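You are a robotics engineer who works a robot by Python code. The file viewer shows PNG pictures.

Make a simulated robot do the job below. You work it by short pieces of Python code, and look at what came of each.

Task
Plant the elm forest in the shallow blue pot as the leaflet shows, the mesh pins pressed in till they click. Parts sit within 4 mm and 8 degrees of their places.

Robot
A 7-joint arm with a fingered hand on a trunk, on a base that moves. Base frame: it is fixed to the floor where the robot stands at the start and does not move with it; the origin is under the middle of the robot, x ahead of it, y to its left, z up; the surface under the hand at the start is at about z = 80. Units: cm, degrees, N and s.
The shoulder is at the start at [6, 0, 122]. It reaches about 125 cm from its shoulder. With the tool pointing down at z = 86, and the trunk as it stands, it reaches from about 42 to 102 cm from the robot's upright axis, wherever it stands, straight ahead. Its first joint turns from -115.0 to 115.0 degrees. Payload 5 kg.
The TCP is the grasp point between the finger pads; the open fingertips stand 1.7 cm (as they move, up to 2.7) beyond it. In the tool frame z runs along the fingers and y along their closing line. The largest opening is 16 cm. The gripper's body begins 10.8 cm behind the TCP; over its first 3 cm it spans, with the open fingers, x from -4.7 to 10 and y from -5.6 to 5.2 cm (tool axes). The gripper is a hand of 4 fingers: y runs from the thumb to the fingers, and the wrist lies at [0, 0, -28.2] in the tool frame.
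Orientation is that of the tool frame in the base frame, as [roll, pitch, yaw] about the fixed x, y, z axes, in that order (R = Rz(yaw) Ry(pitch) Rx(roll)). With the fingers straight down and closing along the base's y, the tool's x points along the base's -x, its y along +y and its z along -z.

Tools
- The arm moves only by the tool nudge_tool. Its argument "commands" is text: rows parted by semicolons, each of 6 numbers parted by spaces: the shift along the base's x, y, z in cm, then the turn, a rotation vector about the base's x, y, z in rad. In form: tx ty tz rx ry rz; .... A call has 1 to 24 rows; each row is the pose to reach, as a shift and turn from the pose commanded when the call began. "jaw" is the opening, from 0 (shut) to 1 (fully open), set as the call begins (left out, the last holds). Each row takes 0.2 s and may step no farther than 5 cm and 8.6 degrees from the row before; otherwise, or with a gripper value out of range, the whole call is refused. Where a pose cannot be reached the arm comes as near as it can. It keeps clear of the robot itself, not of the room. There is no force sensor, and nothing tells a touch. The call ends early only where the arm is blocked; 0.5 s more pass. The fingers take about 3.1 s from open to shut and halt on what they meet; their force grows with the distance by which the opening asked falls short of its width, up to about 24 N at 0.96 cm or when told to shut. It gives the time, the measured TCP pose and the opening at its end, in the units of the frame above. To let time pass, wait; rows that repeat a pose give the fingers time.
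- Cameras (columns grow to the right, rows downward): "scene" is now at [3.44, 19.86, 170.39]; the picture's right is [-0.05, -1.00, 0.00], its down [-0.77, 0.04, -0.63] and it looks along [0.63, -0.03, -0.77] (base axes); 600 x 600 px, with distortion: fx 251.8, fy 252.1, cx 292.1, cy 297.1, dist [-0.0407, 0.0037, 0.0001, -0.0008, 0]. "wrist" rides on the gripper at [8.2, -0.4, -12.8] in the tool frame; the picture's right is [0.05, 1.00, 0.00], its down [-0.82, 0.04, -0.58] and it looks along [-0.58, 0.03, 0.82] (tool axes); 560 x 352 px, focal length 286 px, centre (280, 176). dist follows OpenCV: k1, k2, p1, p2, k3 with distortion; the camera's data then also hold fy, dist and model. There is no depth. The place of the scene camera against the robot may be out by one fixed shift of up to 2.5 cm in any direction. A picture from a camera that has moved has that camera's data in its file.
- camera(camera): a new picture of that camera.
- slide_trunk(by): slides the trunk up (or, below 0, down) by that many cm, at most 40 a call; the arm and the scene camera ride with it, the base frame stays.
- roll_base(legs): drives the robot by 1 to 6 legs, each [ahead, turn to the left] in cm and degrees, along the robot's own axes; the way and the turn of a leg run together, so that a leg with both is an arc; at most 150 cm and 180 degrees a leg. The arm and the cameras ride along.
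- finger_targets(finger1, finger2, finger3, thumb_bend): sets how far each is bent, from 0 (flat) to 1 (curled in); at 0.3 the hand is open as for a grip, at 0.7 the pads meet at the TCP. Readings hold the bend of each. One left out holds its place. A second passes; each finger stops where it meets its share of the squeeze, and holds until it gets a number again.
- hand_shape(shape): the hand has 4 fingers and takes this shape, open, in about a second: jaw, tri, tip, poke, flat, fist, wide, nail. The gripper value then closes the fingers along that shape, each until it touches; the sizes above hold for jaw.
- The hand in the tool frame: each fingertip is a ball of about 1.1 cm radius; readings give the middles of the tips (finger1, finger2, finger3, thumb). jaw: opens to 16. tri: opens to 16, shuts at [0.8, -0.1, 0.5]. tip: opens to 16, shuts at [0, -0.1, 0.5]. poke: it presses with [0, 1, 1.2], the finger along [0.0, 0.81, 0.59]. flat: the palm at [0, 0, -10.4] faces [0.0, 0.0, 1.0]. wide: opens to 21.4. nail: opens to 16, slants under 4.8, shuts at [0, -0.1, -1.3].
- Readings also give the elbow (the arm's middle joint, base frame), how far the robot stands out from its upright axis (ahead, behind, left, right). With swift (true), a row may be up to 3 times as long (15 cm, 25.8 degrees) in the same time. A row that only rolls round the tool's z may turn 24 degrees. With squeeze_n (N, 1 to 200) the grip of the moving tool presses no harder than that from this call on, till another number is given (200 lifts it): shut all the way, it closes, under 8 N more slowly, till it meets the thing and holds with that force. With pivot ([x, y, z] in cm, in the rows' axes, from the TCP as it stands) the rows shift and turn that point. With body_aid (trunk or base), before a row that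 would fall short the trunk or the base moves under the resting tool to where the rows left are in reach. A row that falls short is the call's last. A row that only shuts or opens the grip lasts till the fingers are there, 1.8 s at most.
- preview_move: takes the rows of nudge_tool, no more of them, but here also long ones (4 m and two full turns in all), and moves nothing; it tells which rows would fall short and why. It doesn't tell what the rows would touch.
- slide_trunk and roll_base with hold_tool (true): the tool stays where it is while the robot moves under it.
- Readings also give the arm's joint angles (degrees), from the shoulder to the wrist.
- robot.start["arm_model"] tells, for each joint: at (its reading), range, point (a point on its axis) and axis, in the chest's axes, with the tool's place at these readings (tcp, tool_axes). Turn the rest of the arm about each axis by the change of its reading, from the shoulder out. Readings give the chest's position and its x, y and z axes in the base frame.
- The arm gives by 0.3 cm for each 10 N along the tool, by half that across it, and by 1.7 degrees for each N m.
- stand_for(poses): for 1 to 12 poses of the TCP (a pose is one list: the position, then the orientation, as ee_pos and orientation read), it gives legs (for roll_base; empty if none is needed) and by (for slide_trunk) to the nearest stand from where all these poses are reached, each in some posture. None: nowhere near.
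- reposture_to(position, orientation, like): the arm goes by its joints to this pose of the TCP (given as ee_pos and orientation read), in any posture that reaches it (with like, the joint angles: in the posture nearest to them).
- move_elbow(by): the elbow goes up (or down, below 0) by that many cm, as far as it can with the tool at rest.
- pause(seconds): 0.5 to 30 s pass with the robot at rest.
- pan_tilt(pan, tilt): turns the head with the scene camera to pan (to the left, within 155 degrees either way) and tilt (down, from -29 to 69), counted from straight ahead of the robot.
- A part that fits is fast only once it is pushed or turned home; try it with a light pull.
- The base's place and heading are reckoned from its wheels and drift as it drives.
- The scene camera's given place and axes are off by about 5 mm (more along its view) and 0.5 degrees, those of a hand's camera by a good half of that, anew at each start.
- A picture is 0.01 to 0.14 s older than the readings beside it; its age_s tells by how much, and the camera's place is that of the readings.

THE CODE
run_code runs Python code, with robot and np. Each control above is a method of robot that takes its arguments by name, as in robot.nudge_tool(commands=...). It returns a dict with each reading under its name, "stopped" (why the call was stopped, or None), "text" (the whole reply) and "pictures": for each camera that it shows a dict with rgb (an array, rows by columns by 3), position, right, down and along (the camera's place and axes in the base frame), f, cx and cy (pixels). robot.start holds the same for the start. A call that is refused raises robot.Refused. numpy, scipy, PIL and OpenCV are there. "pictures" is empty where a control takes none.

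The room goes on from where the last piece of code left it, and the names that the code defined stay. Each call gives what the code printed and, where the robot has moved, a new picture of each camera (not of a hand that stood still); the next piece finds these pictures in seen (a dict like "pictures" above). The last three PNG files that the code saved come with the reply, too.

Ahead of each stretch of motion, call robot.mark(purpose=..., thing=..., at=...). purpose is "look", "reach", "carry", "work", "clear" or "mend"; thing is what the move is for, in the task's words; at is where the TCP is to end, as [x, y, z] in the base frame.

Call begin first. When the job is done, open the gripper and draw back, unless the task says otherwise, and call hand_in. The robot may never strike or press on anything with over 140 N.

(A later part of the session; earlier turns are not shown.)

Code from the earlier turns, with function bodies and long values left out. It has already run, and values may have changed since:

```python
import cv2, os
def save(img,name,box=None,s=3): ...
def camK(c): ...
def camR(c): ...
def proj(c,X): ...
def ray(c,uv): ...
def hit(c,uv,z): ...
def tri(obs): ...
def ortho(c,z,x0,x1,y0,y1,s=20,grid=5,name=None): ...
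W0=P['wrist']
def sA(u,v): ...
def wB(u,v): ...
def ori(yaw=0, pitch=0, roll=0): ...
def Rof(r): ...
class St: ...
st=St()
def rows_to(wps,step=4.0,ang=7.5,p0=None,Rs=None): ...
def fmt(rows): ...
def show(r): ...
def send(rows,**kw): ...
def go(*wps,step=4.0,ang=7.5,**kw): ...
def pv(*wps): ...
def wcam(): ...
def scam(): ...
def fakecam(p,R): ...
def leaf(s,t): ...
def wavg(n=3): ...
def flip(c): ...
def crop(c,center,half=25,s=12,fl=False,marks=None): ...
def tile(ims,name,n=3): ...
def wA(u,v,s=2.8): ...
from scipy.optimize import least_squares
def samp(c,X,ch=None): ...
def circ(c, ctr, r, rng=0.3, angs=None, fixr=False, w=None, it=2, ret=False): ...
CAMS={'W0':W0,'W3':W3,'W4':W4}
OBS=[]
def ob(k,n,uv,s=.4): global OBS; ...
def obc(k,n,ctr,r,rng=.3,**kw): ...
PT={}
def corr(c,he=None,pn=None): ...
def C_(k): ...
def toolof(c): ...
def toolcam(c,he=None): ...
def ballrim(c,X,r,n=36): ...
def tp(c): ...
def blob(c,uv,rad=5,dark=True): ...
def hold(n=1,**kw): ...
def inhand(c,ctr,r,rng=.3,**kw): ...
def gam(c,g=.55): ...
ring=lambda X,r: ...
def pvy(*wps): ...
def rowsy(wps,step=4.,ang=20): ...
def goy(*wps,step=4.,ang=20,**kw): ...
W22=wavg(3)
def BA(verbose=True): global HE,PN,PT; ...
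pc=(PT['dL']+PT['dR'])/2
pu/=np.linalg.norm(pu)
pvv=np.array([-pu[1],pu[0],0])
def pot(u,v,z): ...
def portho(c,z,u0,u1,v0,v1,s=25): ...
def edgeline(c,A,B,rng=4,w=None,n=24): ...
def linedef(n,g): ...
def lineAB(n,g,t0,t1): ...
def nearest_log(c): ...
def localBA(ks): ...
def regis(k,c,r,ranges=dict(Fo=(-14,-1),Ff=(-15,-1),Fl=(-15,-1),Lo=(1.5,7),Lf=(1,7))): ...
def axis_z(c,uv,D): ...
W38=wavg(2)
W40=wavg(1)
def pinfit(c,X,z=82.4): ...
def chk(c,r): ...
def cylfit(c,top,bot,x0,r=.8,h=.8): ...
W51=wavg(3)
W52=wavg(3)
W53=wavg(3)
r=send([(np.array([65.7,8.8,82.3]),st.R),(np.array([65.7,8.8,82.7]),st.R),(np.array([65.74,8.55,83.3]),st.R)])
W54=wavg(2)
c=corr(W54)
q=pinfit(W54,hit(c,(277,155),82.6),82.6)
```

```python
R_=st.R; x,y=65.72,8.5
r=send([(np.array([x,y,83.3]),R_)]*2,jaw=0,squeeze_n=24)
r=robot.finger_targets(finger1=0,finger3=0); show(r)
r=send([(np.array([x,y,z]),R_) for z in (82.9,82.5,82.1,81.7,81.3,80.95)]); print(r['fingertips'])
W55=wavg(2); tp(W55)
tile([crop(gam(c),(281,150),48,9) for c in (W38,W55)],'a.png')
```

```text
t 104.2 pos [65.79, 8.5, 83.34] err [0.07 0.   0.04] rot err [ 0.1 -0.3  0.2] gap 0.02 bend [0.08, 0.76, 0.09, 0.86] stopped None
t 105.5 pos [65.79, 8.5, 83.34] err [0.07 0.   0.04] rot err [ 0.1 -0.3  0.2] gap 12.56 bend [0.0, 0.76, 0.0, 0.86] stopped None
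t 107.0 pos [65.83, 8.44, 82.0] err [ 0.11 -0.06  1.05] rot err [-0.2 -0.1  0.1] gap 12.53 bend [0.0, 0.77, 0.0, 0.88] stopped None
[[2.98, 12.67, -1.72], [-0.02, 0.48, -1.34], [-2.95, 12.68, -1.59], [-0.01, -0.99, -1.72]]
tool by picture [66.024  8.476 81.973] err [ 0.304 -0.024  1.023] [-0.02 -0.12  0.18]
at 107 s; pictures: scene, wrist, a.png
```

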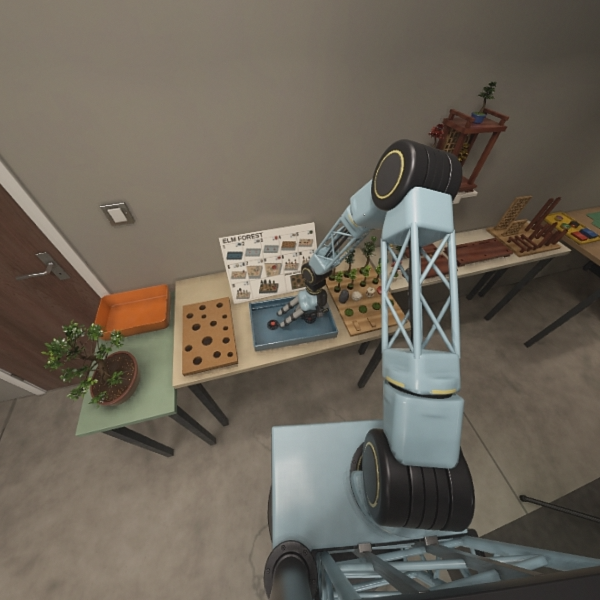

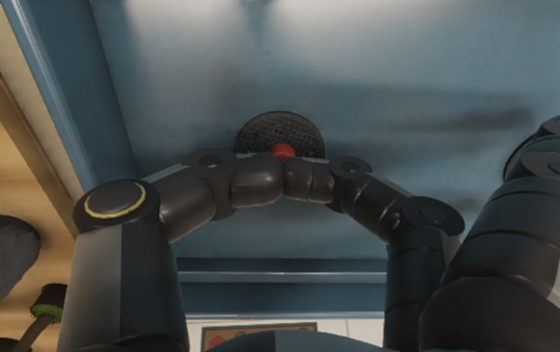

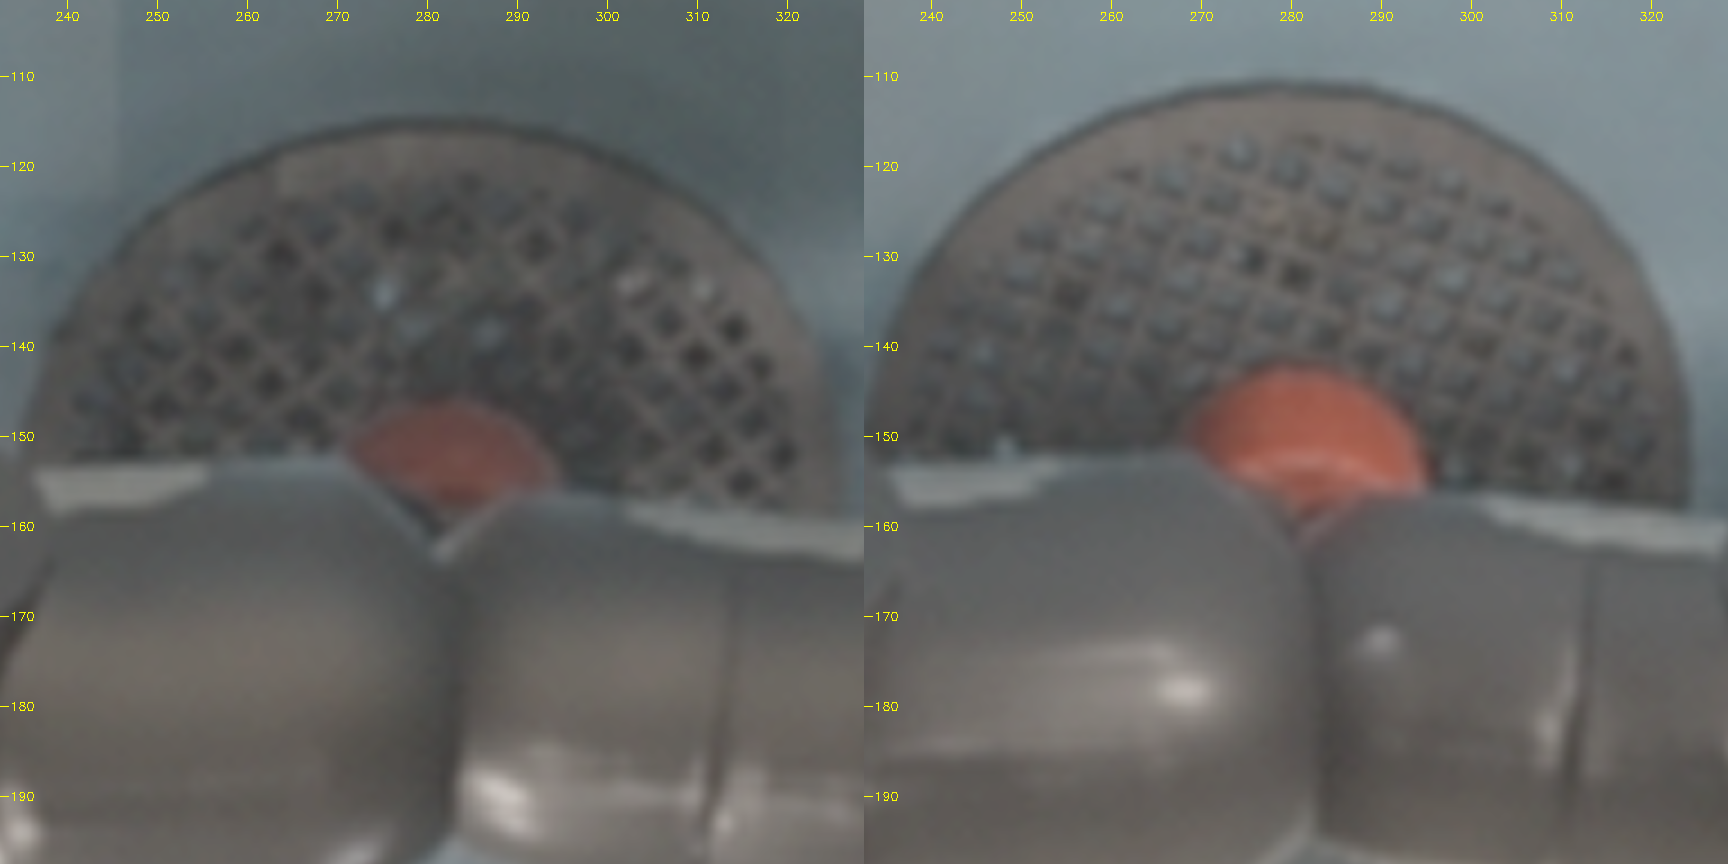

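```python
R_=st.R; x,y=65.7,8.5
r=send([(np.array([x,y,z]),R_) for z in (81.9,82.65)])
r=send([(np.array([x,y,z]),R_) for z in (82.65,82.65,82.0,81.5)],jaw=.155); print(r['fingertips'])
r=hold(4,jaw=0,squeeze_n=4); print(r['fingertips'])
W56=wavg(1)
r=send([(np.array([x,y,z]),R_) for z in (81.75,82.0,82.3,82.75)]); print(r['fingertips'])
W57=wavg(1)
tile([crop(gam(c),(281,155),50,6) for c in (W56,W57,W40)],'a.png')
```

```text
t 107.8 pos [65.75, 8.41, 82.73] err [ 0.05 -0.09  0.08] rot err [-0.1  0.2  0.2] gap 12.58 bend [0.0, 0.76, 0.0, 0.87] stopped None
t 109.8 pos [65.8, 8.46, 81.58] err [ 0.1  -0.04  0.08] rot err [-0.1  0.2  0.1] gap 2.44 bend [0.01, 0.69, 0.01, 0.54] stopped None
[[3.07, 12.49, -1.52], [0.04, 2.3, -1.21], [-2.94, 12.47, -1.46], [0.13, -2.48, -1.4]]
t 111.9 pos [65.79, 8.49, 81.58] err [ 0.09 -0.01  0.08] rot err [-0.1  0.2  0.2] gap 1.01 bend [0.16, 0.73, 0.17, 0.58] stopped None
[[3.01, 10.78, -0.14], [-0.12, 1.44, -1.21], [-3.0, 10.72, -0.21], [0.0, -1.79, -1.44]]
t 113.2 pos [65.88, 8.34, 82.8] err [ 0.18 -0.16  0.05] rot err [-0.1  0.2  0.2] gap 0.5 bend [0.09, 0.74, 0.1, 0.59] stopped None
[[3.03, 11.64, -0.82], [-0.03, 1.11, -1.24], [-3.0, 11.54, -0.73], [0.02, -1.64, -1.37]]
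at 113 s; pictures: scene, wrist, a.png
```

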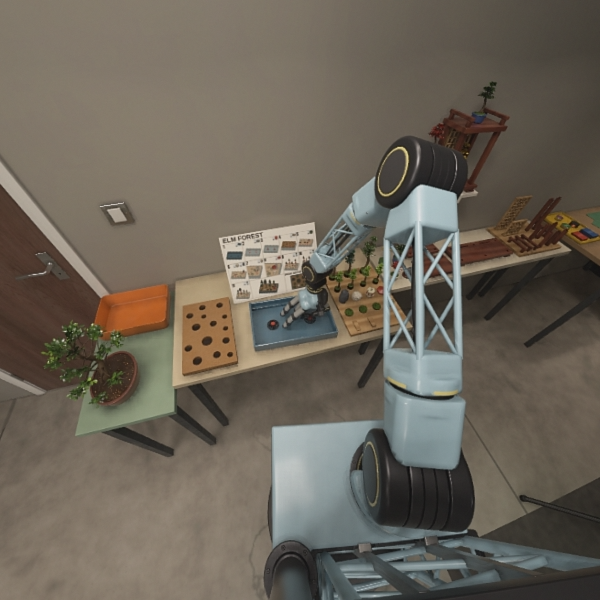

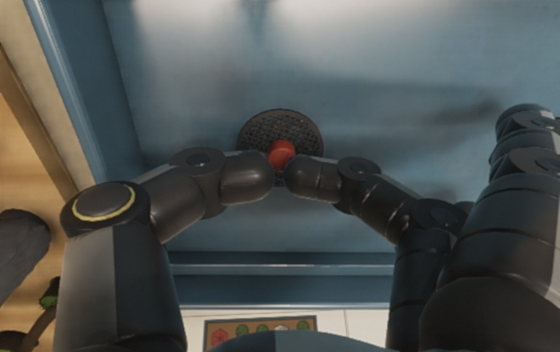

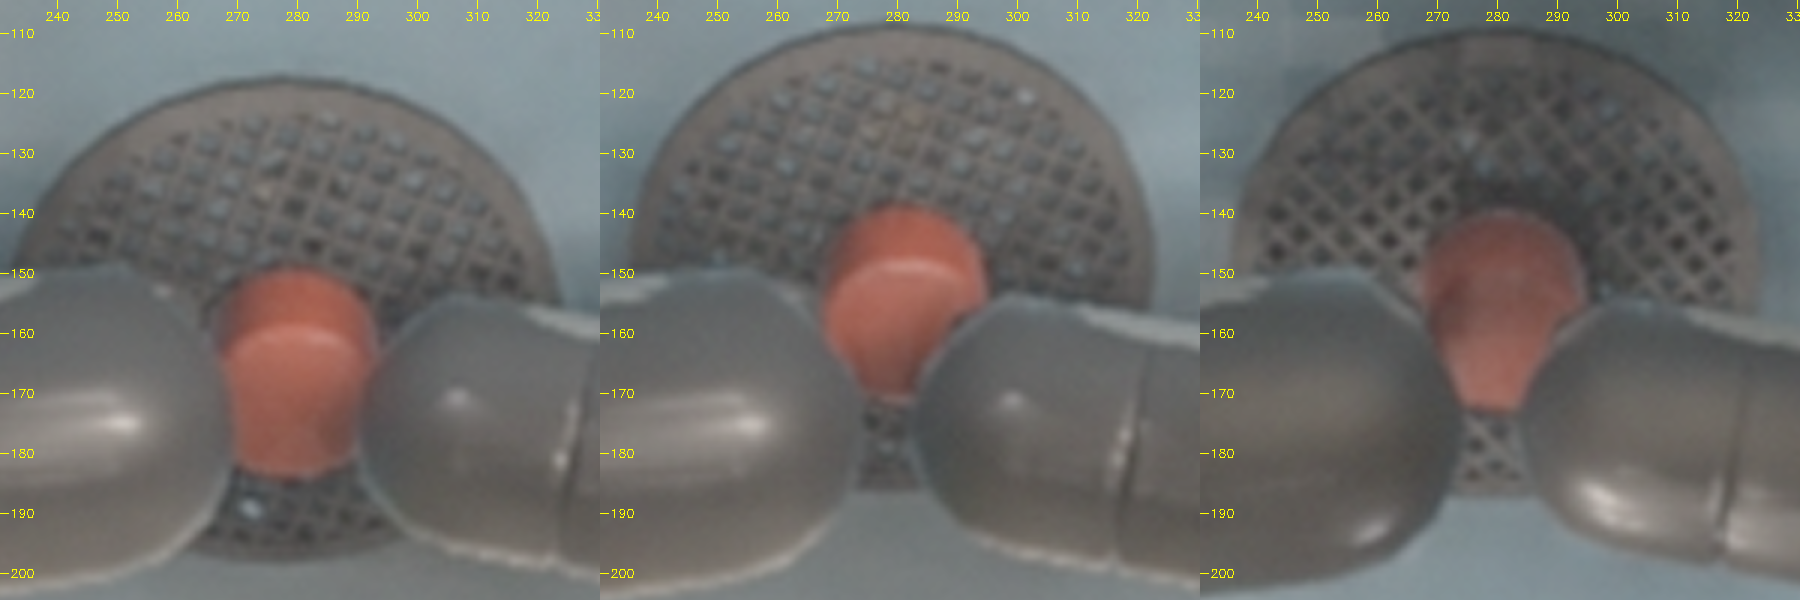

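```python
robot.mark(purpose='reach',thing='soil plate',at=[59,52,82.5])
r=go(((65.5,9,87),ori(8),2.5),((64,14,93),ori(8),4),jaw=1,squeeze_n=24); st.yaw=8
r=robot.hand_shape(shape='wide'); show(r); print(r['fingertips'])
r=go(((58,42,100),ori(12,-14),4.6),((56.5,51,100),ori(12.5,-20),4.6))
print(r['fingertips'],r['joint angles'])
W58=wavg(3); tp(W58); r58=r
save(flip(W58),'a.png',None,2.8)
ortho(corr(W58),82.8,38,82,35,70,28,name='b.png')
```

```text
t 114.5 pos [64.07, 13.78, 93.17] err [ 0.07 -0.22  0.17] rot err [-0.4 -0.2  0.3] gap 6.14 bend [0.01, 0.52, 0.02, 0.41] stopped None
t 115.8 pos [64.07, 13.8, 93.15] err [ 0.07 -0.2   0.15] rot err [-0.3 -0.   0.3] gap 20.22 bend [0.06, 0.09, 0.08, 0.0] stopped None
[[2.95, 11.7, -0.89], [0.03, 11.73, -1.0], [-3.01, 11.78, -1.27], [0.08, -11.63, -1.46]]
t 118.6 pos [56.72, 51.03, 99.97] err [ 0.22  0.03 -0.03] rot err [ 0.1 -0.3 -0. ] gap 21.33 bend [0.08, 0.08, 0.09, 0.0] stopped None
[[2.91, 11.95, -1.16], [0.04, 11.97, -1.13], [-3.06, 11.81, -1.12], [-0.03, -11.93, -1.61]] [-22.5, 54.0, 32.6, 77.7, -15.7, 71.3, -48.1]
tool by picture [56.653 51.072 99.981] err [ 0.153  0.072 -0.019] [ 0.28 -0.26 -0.07]
at 119 s; pictures: scene, wrist, a.png, b.png
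```

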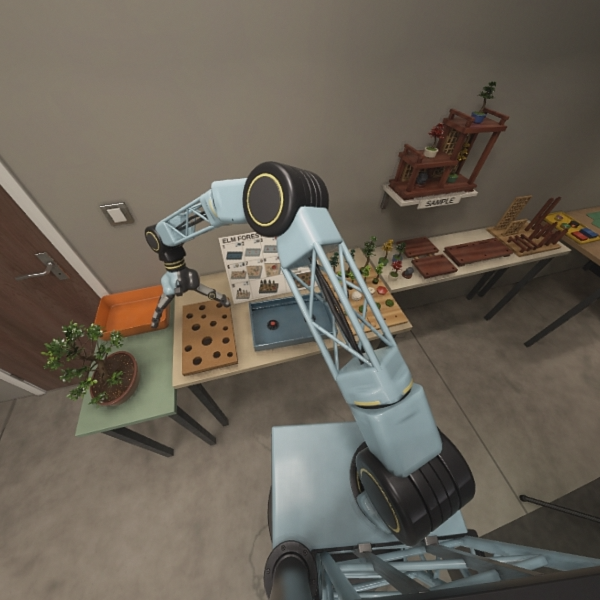

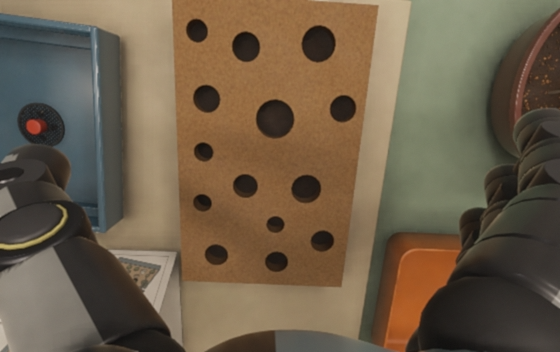

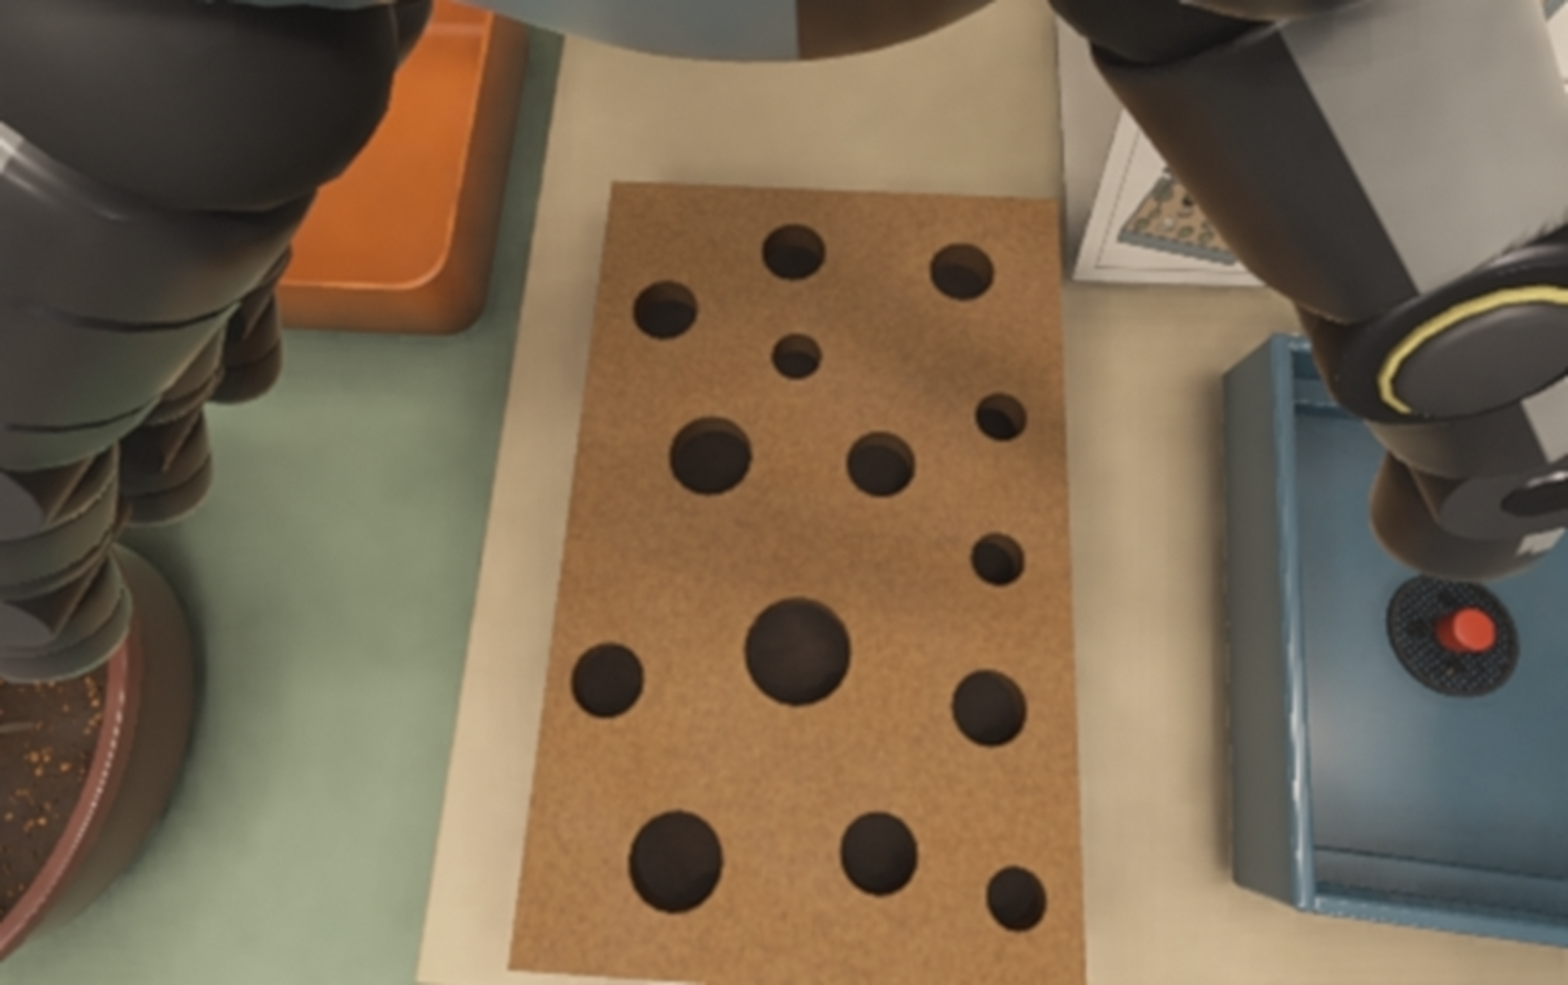

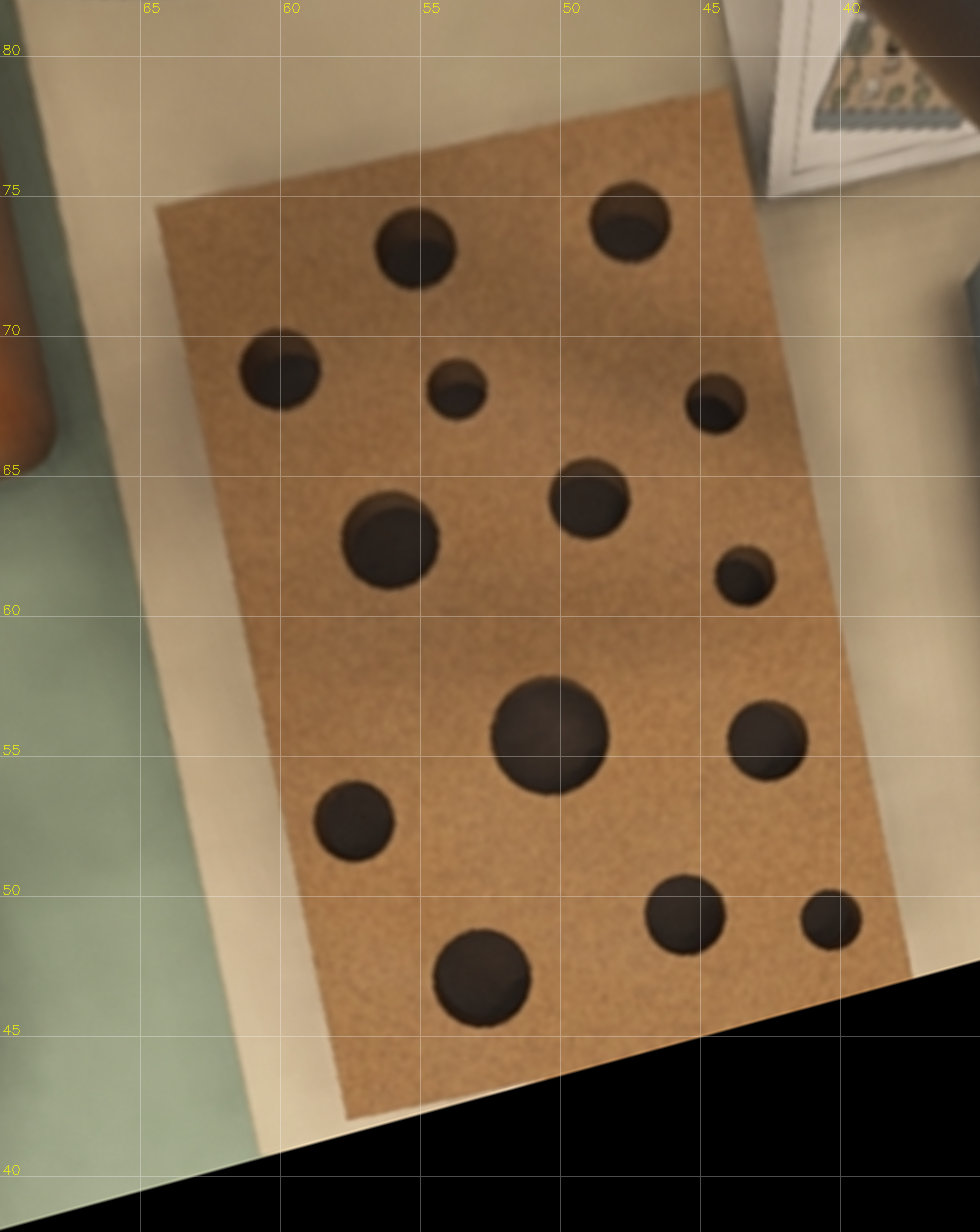

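```python
CAMS['W58']=W58
HN={'M1':(47.1,52.8,1.75),'S1':(52.7,57.4,1.45),'L':(55.7,50.4,2.1),'S3':(49.3,45.55,1.45),'mB':(49.15,40.35,1.1),'wr':(55.5,42.6,1.45),'mC':(61.45,43.4,1.1),'mD':(67.6,44.5,1.1),'lan':(74.05,47.5,1.45),'gr':(73.15,55.15,1.45),'mA':(68.1,53.7,1.1),'S2':(68.8,60,1.45),'M2':(62.7,56.1,1.75),'S4':(64.2,49,1.45)}
for n,(x,y,r_) in HN.items():
    q=circ(corr(W58),[x,y,82.8],r_,.25,w=[1,0.5,0]); ob('W58','p_'+n,proj(corr(W58),q[0]),.3); print(n,q)
ims=[]
for k in ('W0','W22','W25','W30','W31','W33'):
    c=corr(CAMS[k]); mk=proj(c,[hit(corr(W58),[o[2] for o in OBS if o[1]=='p_'+n][0],z) for n in HN for z in (82.8,83.8)])
    im=cv2.resize(c['rgb'],None,fx=3,fy=3,interpolation=cv2.INTER_CUBIC)
    for i,p_ in enumerate(mk): cv2.circle(im,tuple(np.clip(np.round((p_+.5)*3-.5),-1e4,1e4).astype(int)),3,(0,255,255) if i%2==0 else (255,0,0),-1)
    ims.append(im[:,-300:] if k=='W0' else im[:,:300])
tile(ims,'a.png',6)
```

```text
M1 (array([47.054, 52.78 , 82.8  ]), np.float64(1.7602693401553982), np.float64(0.002013726010672956))
S1 (array([52.663, 57.349, 82.8  ]), np.float64(1.4481061028573026), np.float64(0.0010182666981525257))
L (array([55.726, 50.355, 82.8  ]), np.float64(2.122387394820584), np.float64(0.006244366859278205))
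S3 (array([49.318, 45.526, 82.8  ]), np.float64(1.4469058867608813), np.float64(0.0013150980198100015))
mB (array([49.148, 40.307, 82.8  ]), np.float64(1.0902336128297994), np.float64(0.011026566432553286))
wr (array([55.545, 42.584, 82.8  ]), np.float64(1.4492934494280834), np.float64(0.000890512871996707))
mC (array([61.423, 43.381, 82.8  ]), np.float64(1.0900253783429854), np.float64(0.0013538491307645284))
mD (array([67.574, 44.437, 82.8  ]), np.float64(1.0934166104796523), np.float64(0.012133747079019264))
lan (array([74.058, 47.491, 82.8  ]), np.float64(1.4522483847460197), np.float64(0.010970313633525408))
gr (array([73.112, 55.15 , 82.8  ]), np.float64(1.4567458332698806), np.float64(0.006258433222123716))
mA (array([68.094, 53.679, 82.8  ]), np.float64(1.0961453901713354), np.float64(0.011877752590782387))
S2 (array([68.798, 59.991, 82.8  ]), np.float64(1.455981363407027), np.float64(0.011138604448168832))
M2 (array([62.701, 56.058, 82.8  ]), np.float64(1.7637942011268628), np.float64(0.011992616673486722))
S4 (array([64.187, 48.945, 82.8  ]), np.float64(1.4550961803273357), np.float64(0.0013077579189700872))
at 119 s; pictures: a.png
```

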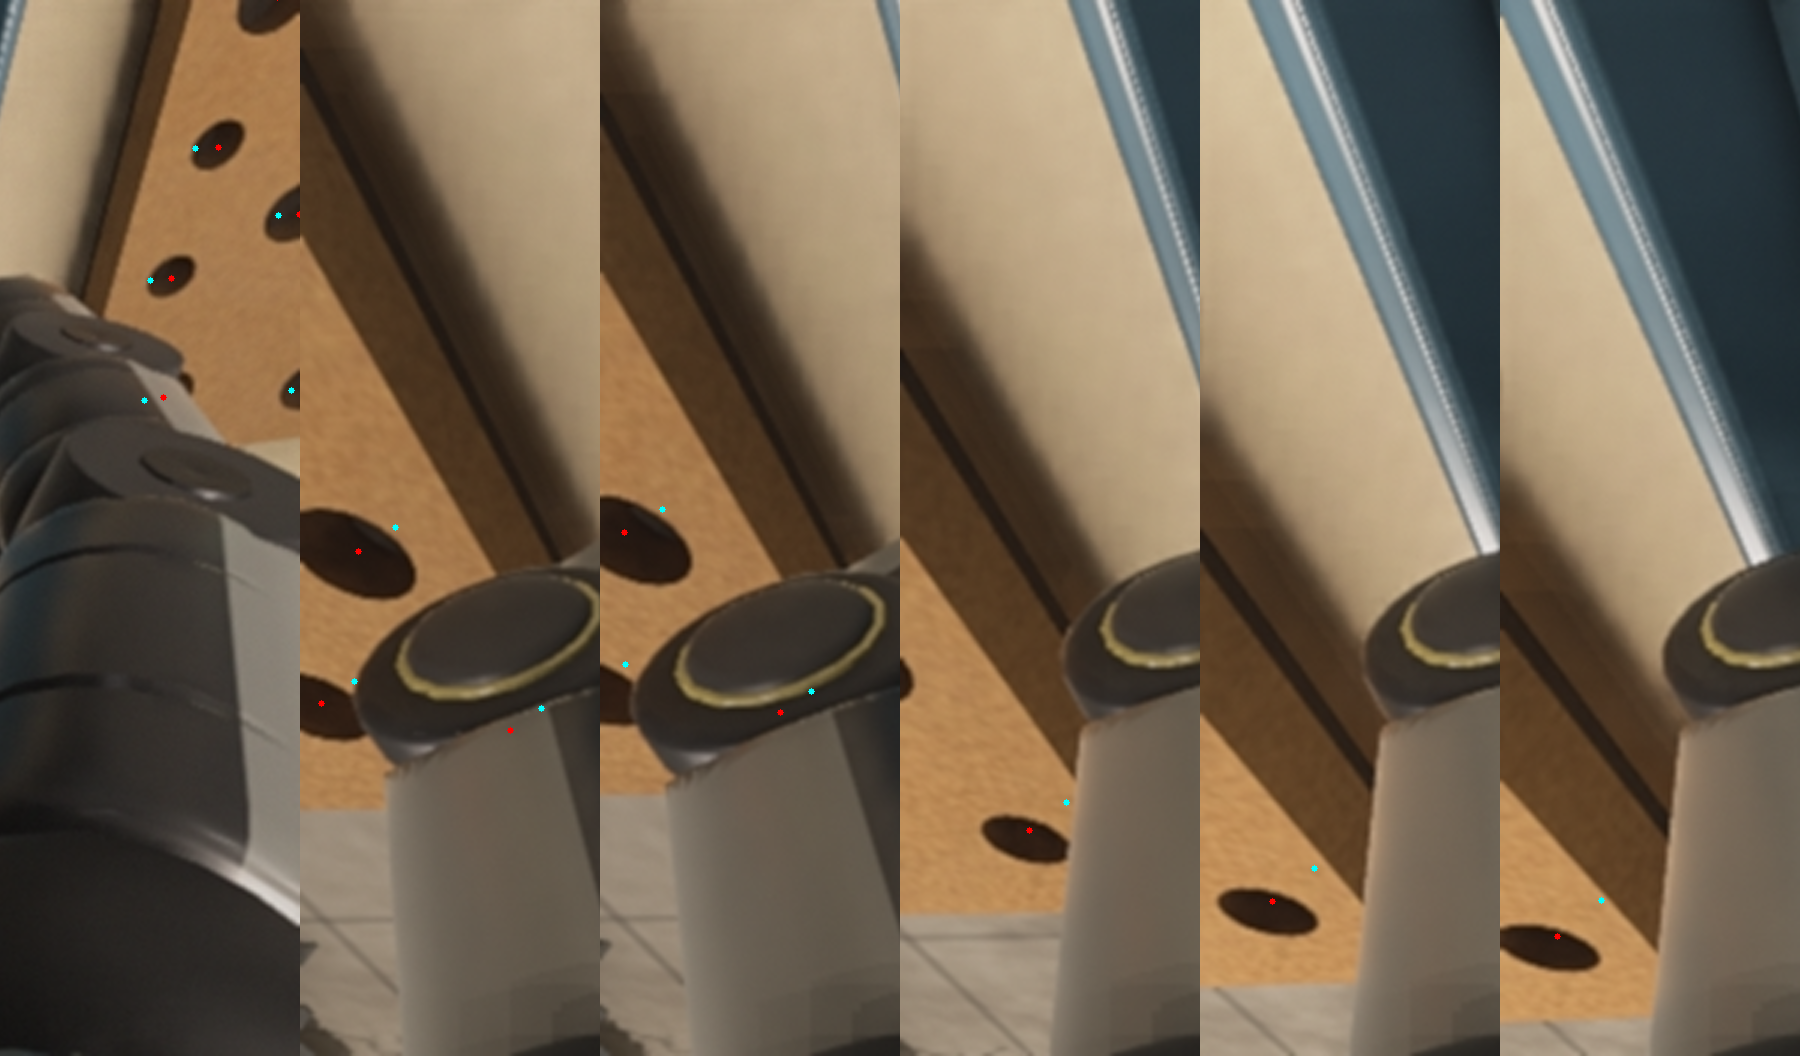

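```python
def holeX(n,z): return hit(corr(W58),[o[2] for o in OBS if o[0]=='W58' and o[1]=='p_'+n][0],z)
for k,ns_ in (('W0',['mC','mD']),('W31',['mB']),('W32',['mB']),('W30',['mB'])):
    for n in ns_:
        X=holeX(n,83.95); q=circ(corr(CAMS[k]),X,HN[n][2]*.965,.45,w=[1,.5,0],it=3); print(k,n,q)
        if q[2]<.04: ob(k,'p_'+n,proj(corr(CAMS[k]),q[0]),.5)
tile([crop(W58,wA(*p_),16,14) for p_ in [(612,183),(1058,200),(510,969),(1278,340),(1303,905),(1472,630)]]+[crop(W0,wB(325,582),16,14),crop(W22,(178,243),16,14),crop(W0,wB(870,540),16,14)],'a.png')
BA(['p_','dL','pot'])
```

```text
W0 mC (array([61.09, 43.38, 83.95]), np.float64(1.0329978455824356), np.float64(0.021735564152766673))
W0 mD (array([66.993, 44.414, 83.95 ]), np.float64(1.0246105231195668), np.float64(0.021575439493749293))
W31 mB (array([49.032, 40.653, 83.95 ]), np.float64(1.0500082258431567), np.float64(0.020409775239864647))
W32 mB (array([48.968, 40.7  , 83.95 ]), np.float64(1.0530288480256675), np.float64(0.019865770842332986))
W30 mB (array([49.041, 40.647, 83.95 ]), np.float64(1.0414361335194424), np.float64(0.01762718104415084))
HE [-0.03  0.02 -0.48] [ 0.02 -0.23  0.13] sd [0.05 0.05 0.1 ] [0.15 0.12 0.11] rms 0.45
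dL [63.67 24.3  80.99] [0.05 0.06 0.15]
dLb [65.04 24.48 81.04] [0.05 0.06 0.15]
dLf [62.27 24.11 80.99] [0.06 0.11 0.19]
dLl [63.46 25.71 80.99] [0.06 0.07 0.15]
dLr [63.84 22.89 81.02] [0.05 0.06 0.14]
p_mB [49.24 40.59 84.07] [0.08 0.07 0.13]
p_mC [61.09 43.53 83.95] [0.08 0.07 0.16]
p_mD [67.02 44.55 83.98] [0.09 0.08 0.17]
potBRin [77.09  1.62 84.84] [0.13 0.09 0.18]
  outlier W7 mesh2 [-0.2  1. ]
  outlier W7 standB [ 0.1 -1.6]
at 119 s; pictures: a.png
```

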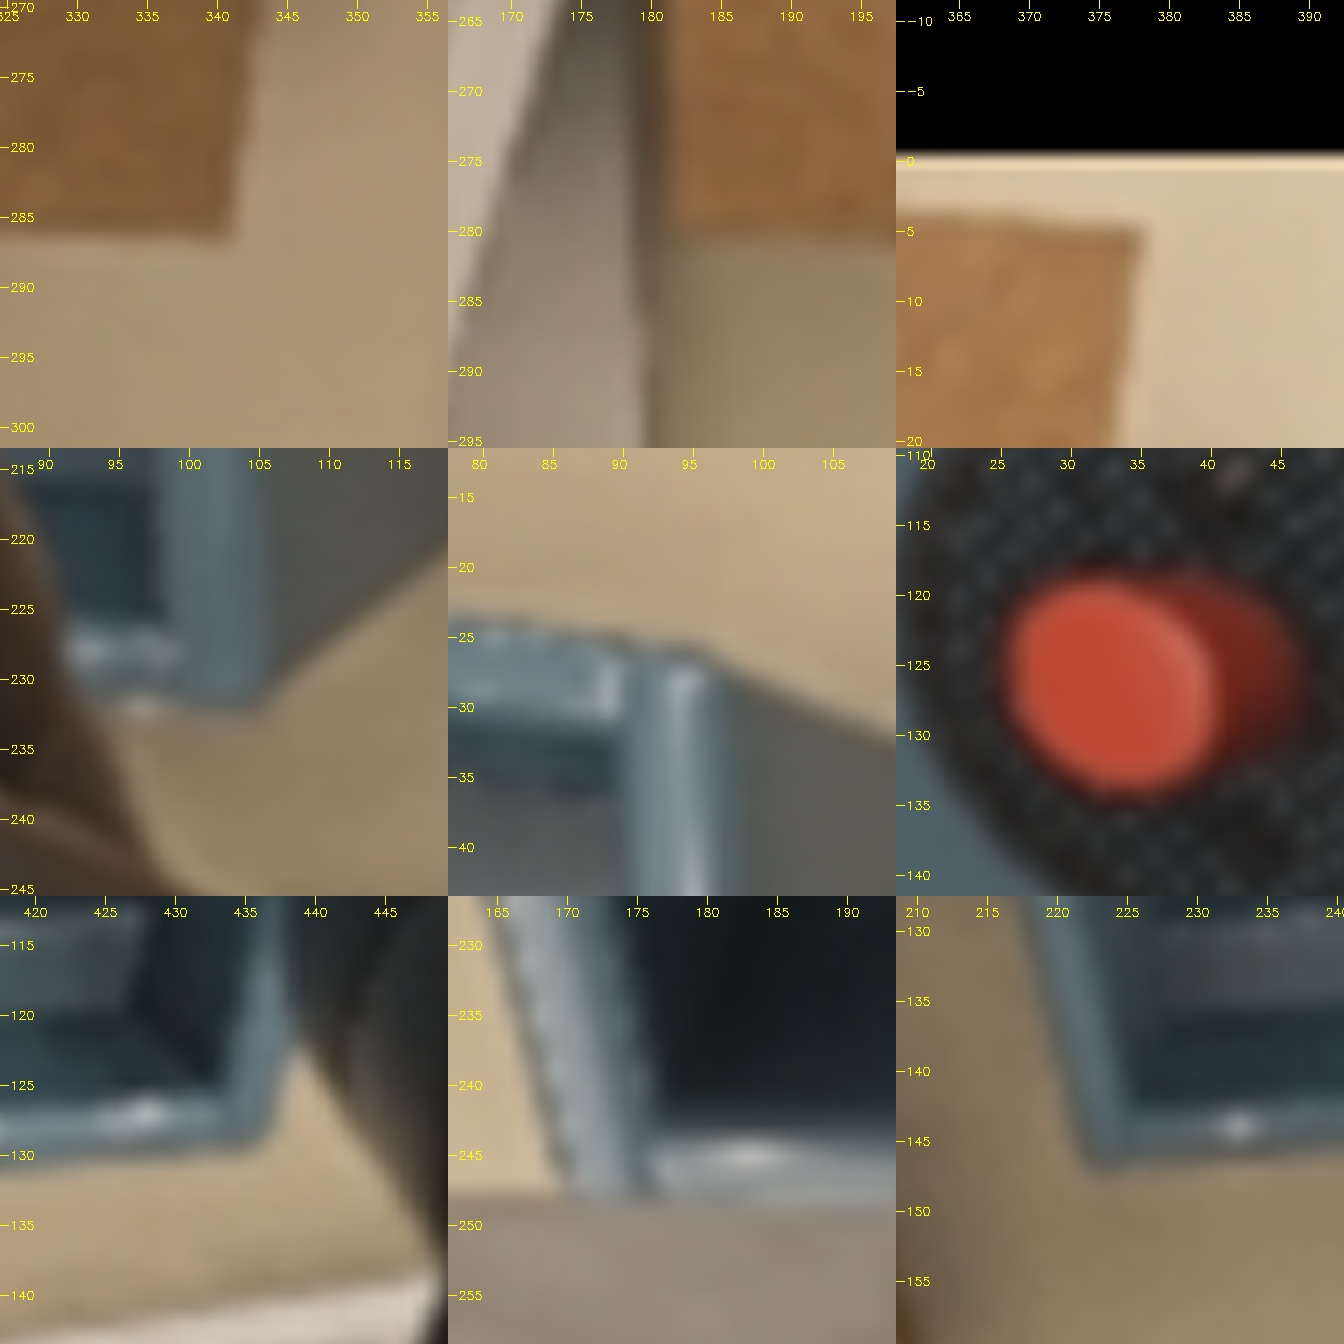

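```python
ob('W58','potBLin',(98.7,226.2),.6);ob('W0','potBLin',(433.2,125.3),.6);ob('W58','potFLin',(90,31.8),.6);ob('W22','potFLin',(177,243),.7)
BA(['p_','pot'])
c=C_('W58'); zp=84.0
BLc,BRc,FLc=hit(c,(341.2,286.7),zp),hit(c,(181.6,281),zp),hit(c,(378.3,4.8),zp)
FRc=hit(c,wA(1086,984),zp)
print(BLc,BRc,FLc,FRc,np.linalg.norm(BLc-BRc),np.linalg.norm(BLc-FLc))
qu=(BLc-FLc)/np.linalg.norm(BLc-FLc); qu2=(BRc-FRc)/np.linalg.norm(BRc-FRc); print(np.degrees(np.arctan2(qu[1],qu[0])),np.degrees(np.arctan2(qu2[1],qu2[0])),np.degrees(np.arctan2(*( (BLc-BRc)[[0,1]]*[-1,1]))))
qv=np.array([-qu[1],qu[0],0]); qc=(BRc+FLc)/2; print('centre',qc)
HUV={}
for n in HN:
    X=hit(c,[o[2] for o in OBS if o[0]=='W58' and o[1]=='p_'+n][0],zp); HUV[n]=np.array([(X-qc)@qu,(X-qc)@qv]); print(n,HUV[n],HN[n][2]*.965)
for n in ('potBLin','potFLin','potBRin'): print(n,(PT[n]-pc)@pu,(PT[n]-pc)@pvv,PT[n][2])
```

```text
HE [-0.04  0.02 -0.48] [ 0.01 -0.21  0.14] sd [0.05 0.05 0.1 ] [0.15 0.12 0.11] rms 0.45
p_mB [49.24 40.6  84.05] [0.08 0.07 0.13]
p_mC [61.09 43.54 83.94] [0.08 0.07 0.16]
p_mD [67.02 44.56 83.97] [0.09 0.07 0.16]
potBLin [72.5  33.8  84.82] [0.1  0.08 0.17]
potBRin [77.09  1.62 84.84] [0.13 0.09 0.17]
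potFLin [52.16 31.   84.8 ] [0.09 0.07 0.14]
  outlier W7 mesh2 [-0.2  1. ]
  outlier W7 standB [ 0.1 -1.6]
[73.786 63.897 84.   ] [78.014 44.098 84.   ] [42.324 57.29  84.   ] [47.242 37.796 84.   ] 20.245548807636894 32.148241768646145
11.85909671050545 11.57230719435712 12.05455555222143
centre [60.169 50.694 84.   ]
M1 [-12.271   4.552] 1.68875
S1 [-6.069  7.746] 1.3992499999999999
L [-4.569  0.539] 2.0265
S3 [-11.577  -2.745] 1.3992499999999999
mB [-12.776  -7.637] 1.0615
wr [-6.284 -6.759] 1.3992499999999999
mC [-0.58  -7.175] 1.0615
mD [ 5.433 -7.4  ] 1.0615
lan [12.152 -5.807] 1.3992499999999999
gr [12.779  1.604] 1.3992499999999999
mA [7.756 1.214] 1.0615
S2 [9.673 7.027] 1.3992499999999999
M2 [3.143 4.531] 1.68875
S4 [ 3.132 -2.474] 1.3992499999999999
potBLin -16.25350785064034 10.050478947952339 84.82284961344189
potFLin -16.250491957084243 -10.484988776853617 84.7977769349199
potBRin 16.254268003524118 10.21879298583826 84.84474891414936
at 119 s; pictures: none, as the robot has not moved
```

```python
RP=ori(11.8,0,1.0)
p=qc[:2]-.09*qv[:2]-np.array([.12,0])
r=go(((59.3,50.6,91),ori(11.8,-4,1),4),((p[0],p[1],85.2),RP,3))
print(r['fingertips'])
W59=wavg(2); tp(W59); CAMS['W59']=W59
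def platefit(c,z,guess,names=None,rng=.4,verbose=True):
    # guess=(centre, yaw of the plate's long axis); returns the same, fitted to the holes that show
    C0,a0=guess; U=lambda a:np.array([[np.cos(a),np.sin(a)],[-np.sin(a),np.cos(a)]]); got={}
    for n in (names or HN):
        X=np.r_[C0[:2]+HUV[n]@U(np.radians(a0)),z]; uv=proj(c,ring(X,HN[n][2]))
        if uv.min()<2 or uv[:,0].max()>557 or uv[:,1].max()>345 or (X-c['position'])@c['along']<3: continue
        try: q=circ(c,X,HN[n][2]*.965,rng,w=[1,.5,0],it=3)
        except Exception: continue
        if q[2]<.025 and abs(q[1]/(HN[n][2]*.965)-1)<.06: got[n]=q
    A_=np.array([HUV[n] for n in got]); B_=np.array([got[n][0][:2] for n in got])
    f=lambda x:((x[:2]+x[3]*A_@U(x[2]))-B_).ravel()
    s=least_squares(f,[C0[0],C0[1],np.radians(a0),1],loss='soft_l1',f_scale=.05); x=s.x
    zz=c['position'][2]-(c['position'][2]-z)/x[3]; Cc=c['position'][:2]+(x[:2]-c['position'][:2])/x[3]
    if verbose: print(list(got),'at given z',x[:2],'yaw',np.degrees(x[2]).round(2),'scale',x[3].round(4),'-> z',zz.round(2),Cc,'res',np.abs(s.fun).max().round(3))
    return np.r_[Cc,zz],np.degrees(x[2]),got
Cp,ap,got=platefit(corr(W59),84,(qc,11.86)); P_,R_=toolof(W59); print(R_.inv().apply(Cp-P_))
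save(flip(W59),'a.png',None,2.8)
```

```text
t 120.1 pos [60.28, 50.51, 85.31] err [ 0.21 -0.1   0.11] rot err [-0.1  0.1 -0.1] gap 21.33 bend [0.08, 0.08, 0.09, 0.0] stopped None
[[2.91, 11.95, -1.16], [0.04, 11.97, -1.13], [-3.06, 11.81, -1.12], [-0.03, -11.93, -1.61]]
tool by picture [60.185 50.457 85.2  ] err [ 0.117 -0.148  0.   ] [ 0.07  0.05 -0.15]
['S1', 'L', 'mC', 'mD', 'lan', 'gr', 'mA', 'S2', 'M2', 'S4'] at given z [60.117 50.546] yaw 11.91 scale 0.9982 -> z 83.97 [60.132 50.55 ] res 0.02
[0.033 0.079 1.229]
at 120 s; pictures: scene, wrist, a.png
```

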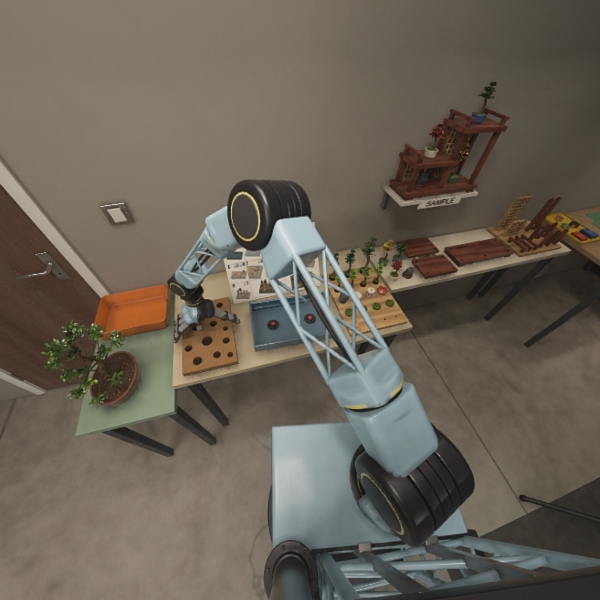

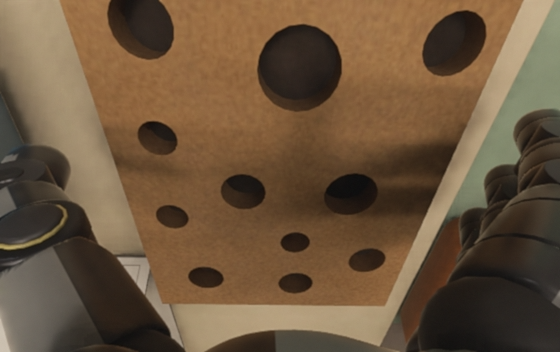

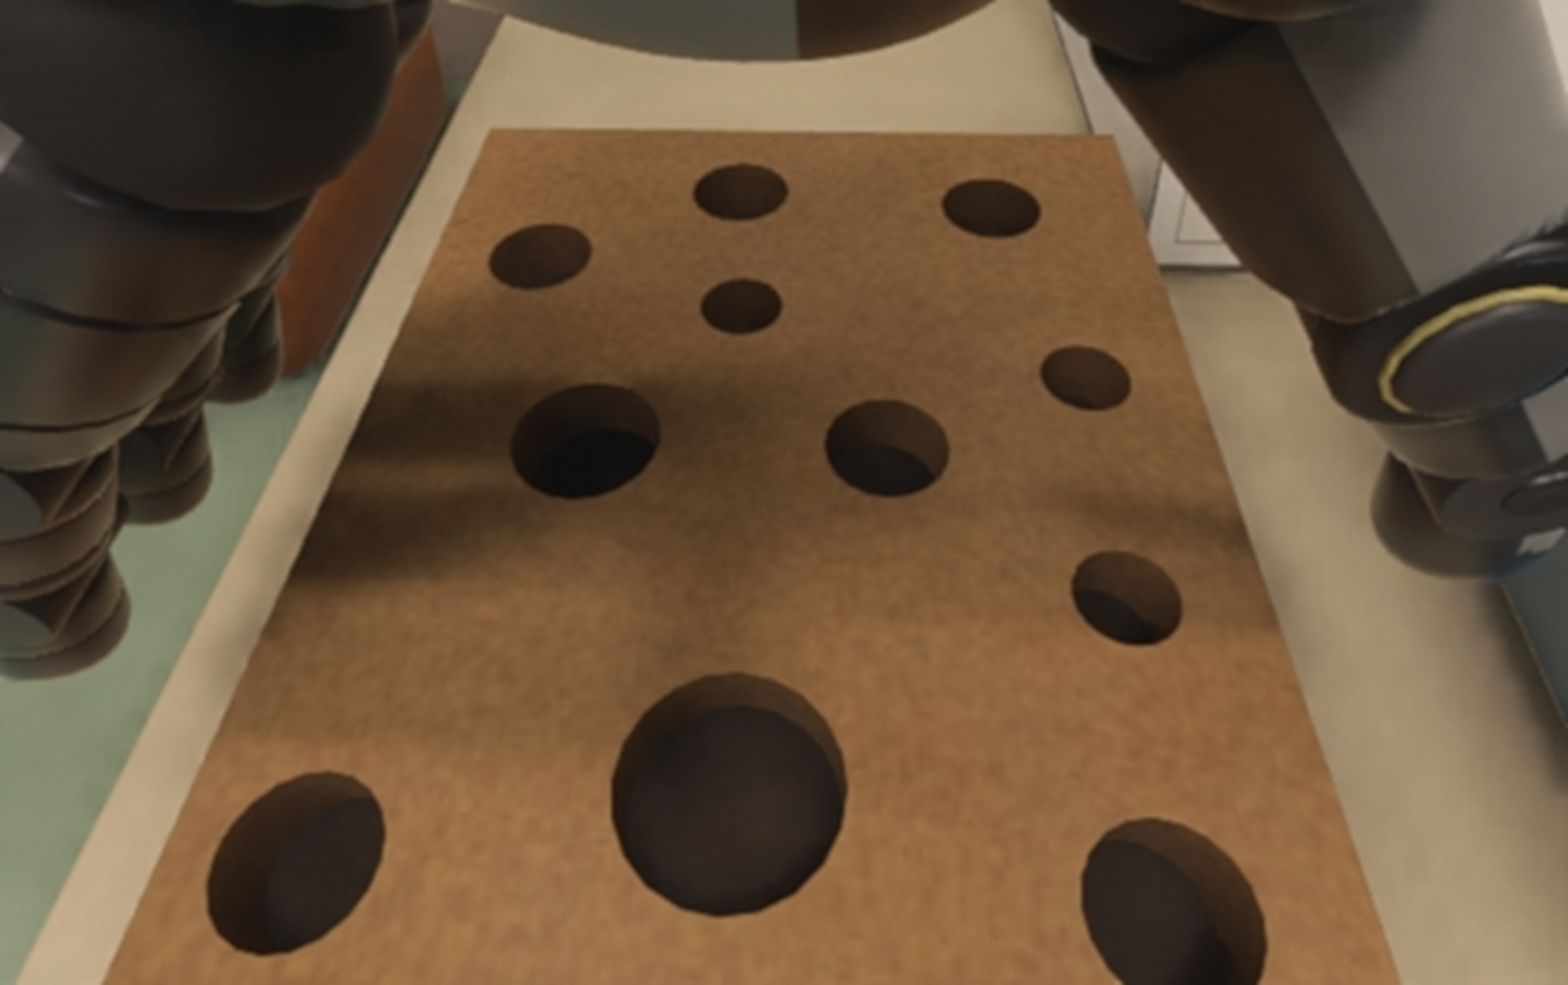

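```python
r=go(((p[0],p[1],82.45),None,1.0)); print(r['fingertips'])
r=hold(4,jaw=0,squeeze_n=24); print(r['fingertips'])
W60=wavg(2); tp(W60)
Cp,ap,got=platefit(corr(W60),84,(qc,11.86)); P_,R_=toolof(W60); print(R_.inv().apply(Cp-P_))
print(P_+R_.apply(r['fingertips']))
save(flip(W60),'a.png',None,2.8)
```

```text
t 121.3 pos [60.15, 50.54, 82.53] err [ 0.08 -0.07  0.08] rot err [-0.1 -0.1  0.1] gap 21.33 bend [0.08, 0.08, 0.09, 0.0] stopped None
[[2.91, 11.95, -1.16], [0.04, 11.97, -1.13], [-3.06, 11.81, -1.12], [-0.03, -11.93, -1.61]]
t 122.8 pos [60.16, 50.59, 82.77] err [ 0.09 -0.02  0.32] rot err [ 0.  -0.1  0.1] gap 20.19 bend [0.14, 0.14, 0.14, 0.0] stopped None
[[2.98, 11.27, -0.74], [0.02, 11.19, -0.78], [-3.05, 11.1, -0.8], [-0.02, -11.06, -0.88]]
tool by picture [60.259 50.512 82.655] err [ 0.191 -0.094  0.205] [ 0.17 -0.17  0.  ]
['S1', 'L', 'mC', 'mD', 'lan', 'gr', 'mA', 'S2', 'M2', 'S4'] at given z [60.199 50.525] yaw 11.96 scale 1.0029 -> z 84.03 [60.175 50.518] res 0.025
[ 0.076  0.05  -1.379]
[[55.037 60.917 83.607]
 [57.951 61.443 83.656]
 [60.974 61.983 83.685]
 [62.541 39.674 83.317]]
at 123 s; pictures: scene, wrist, a.png
```

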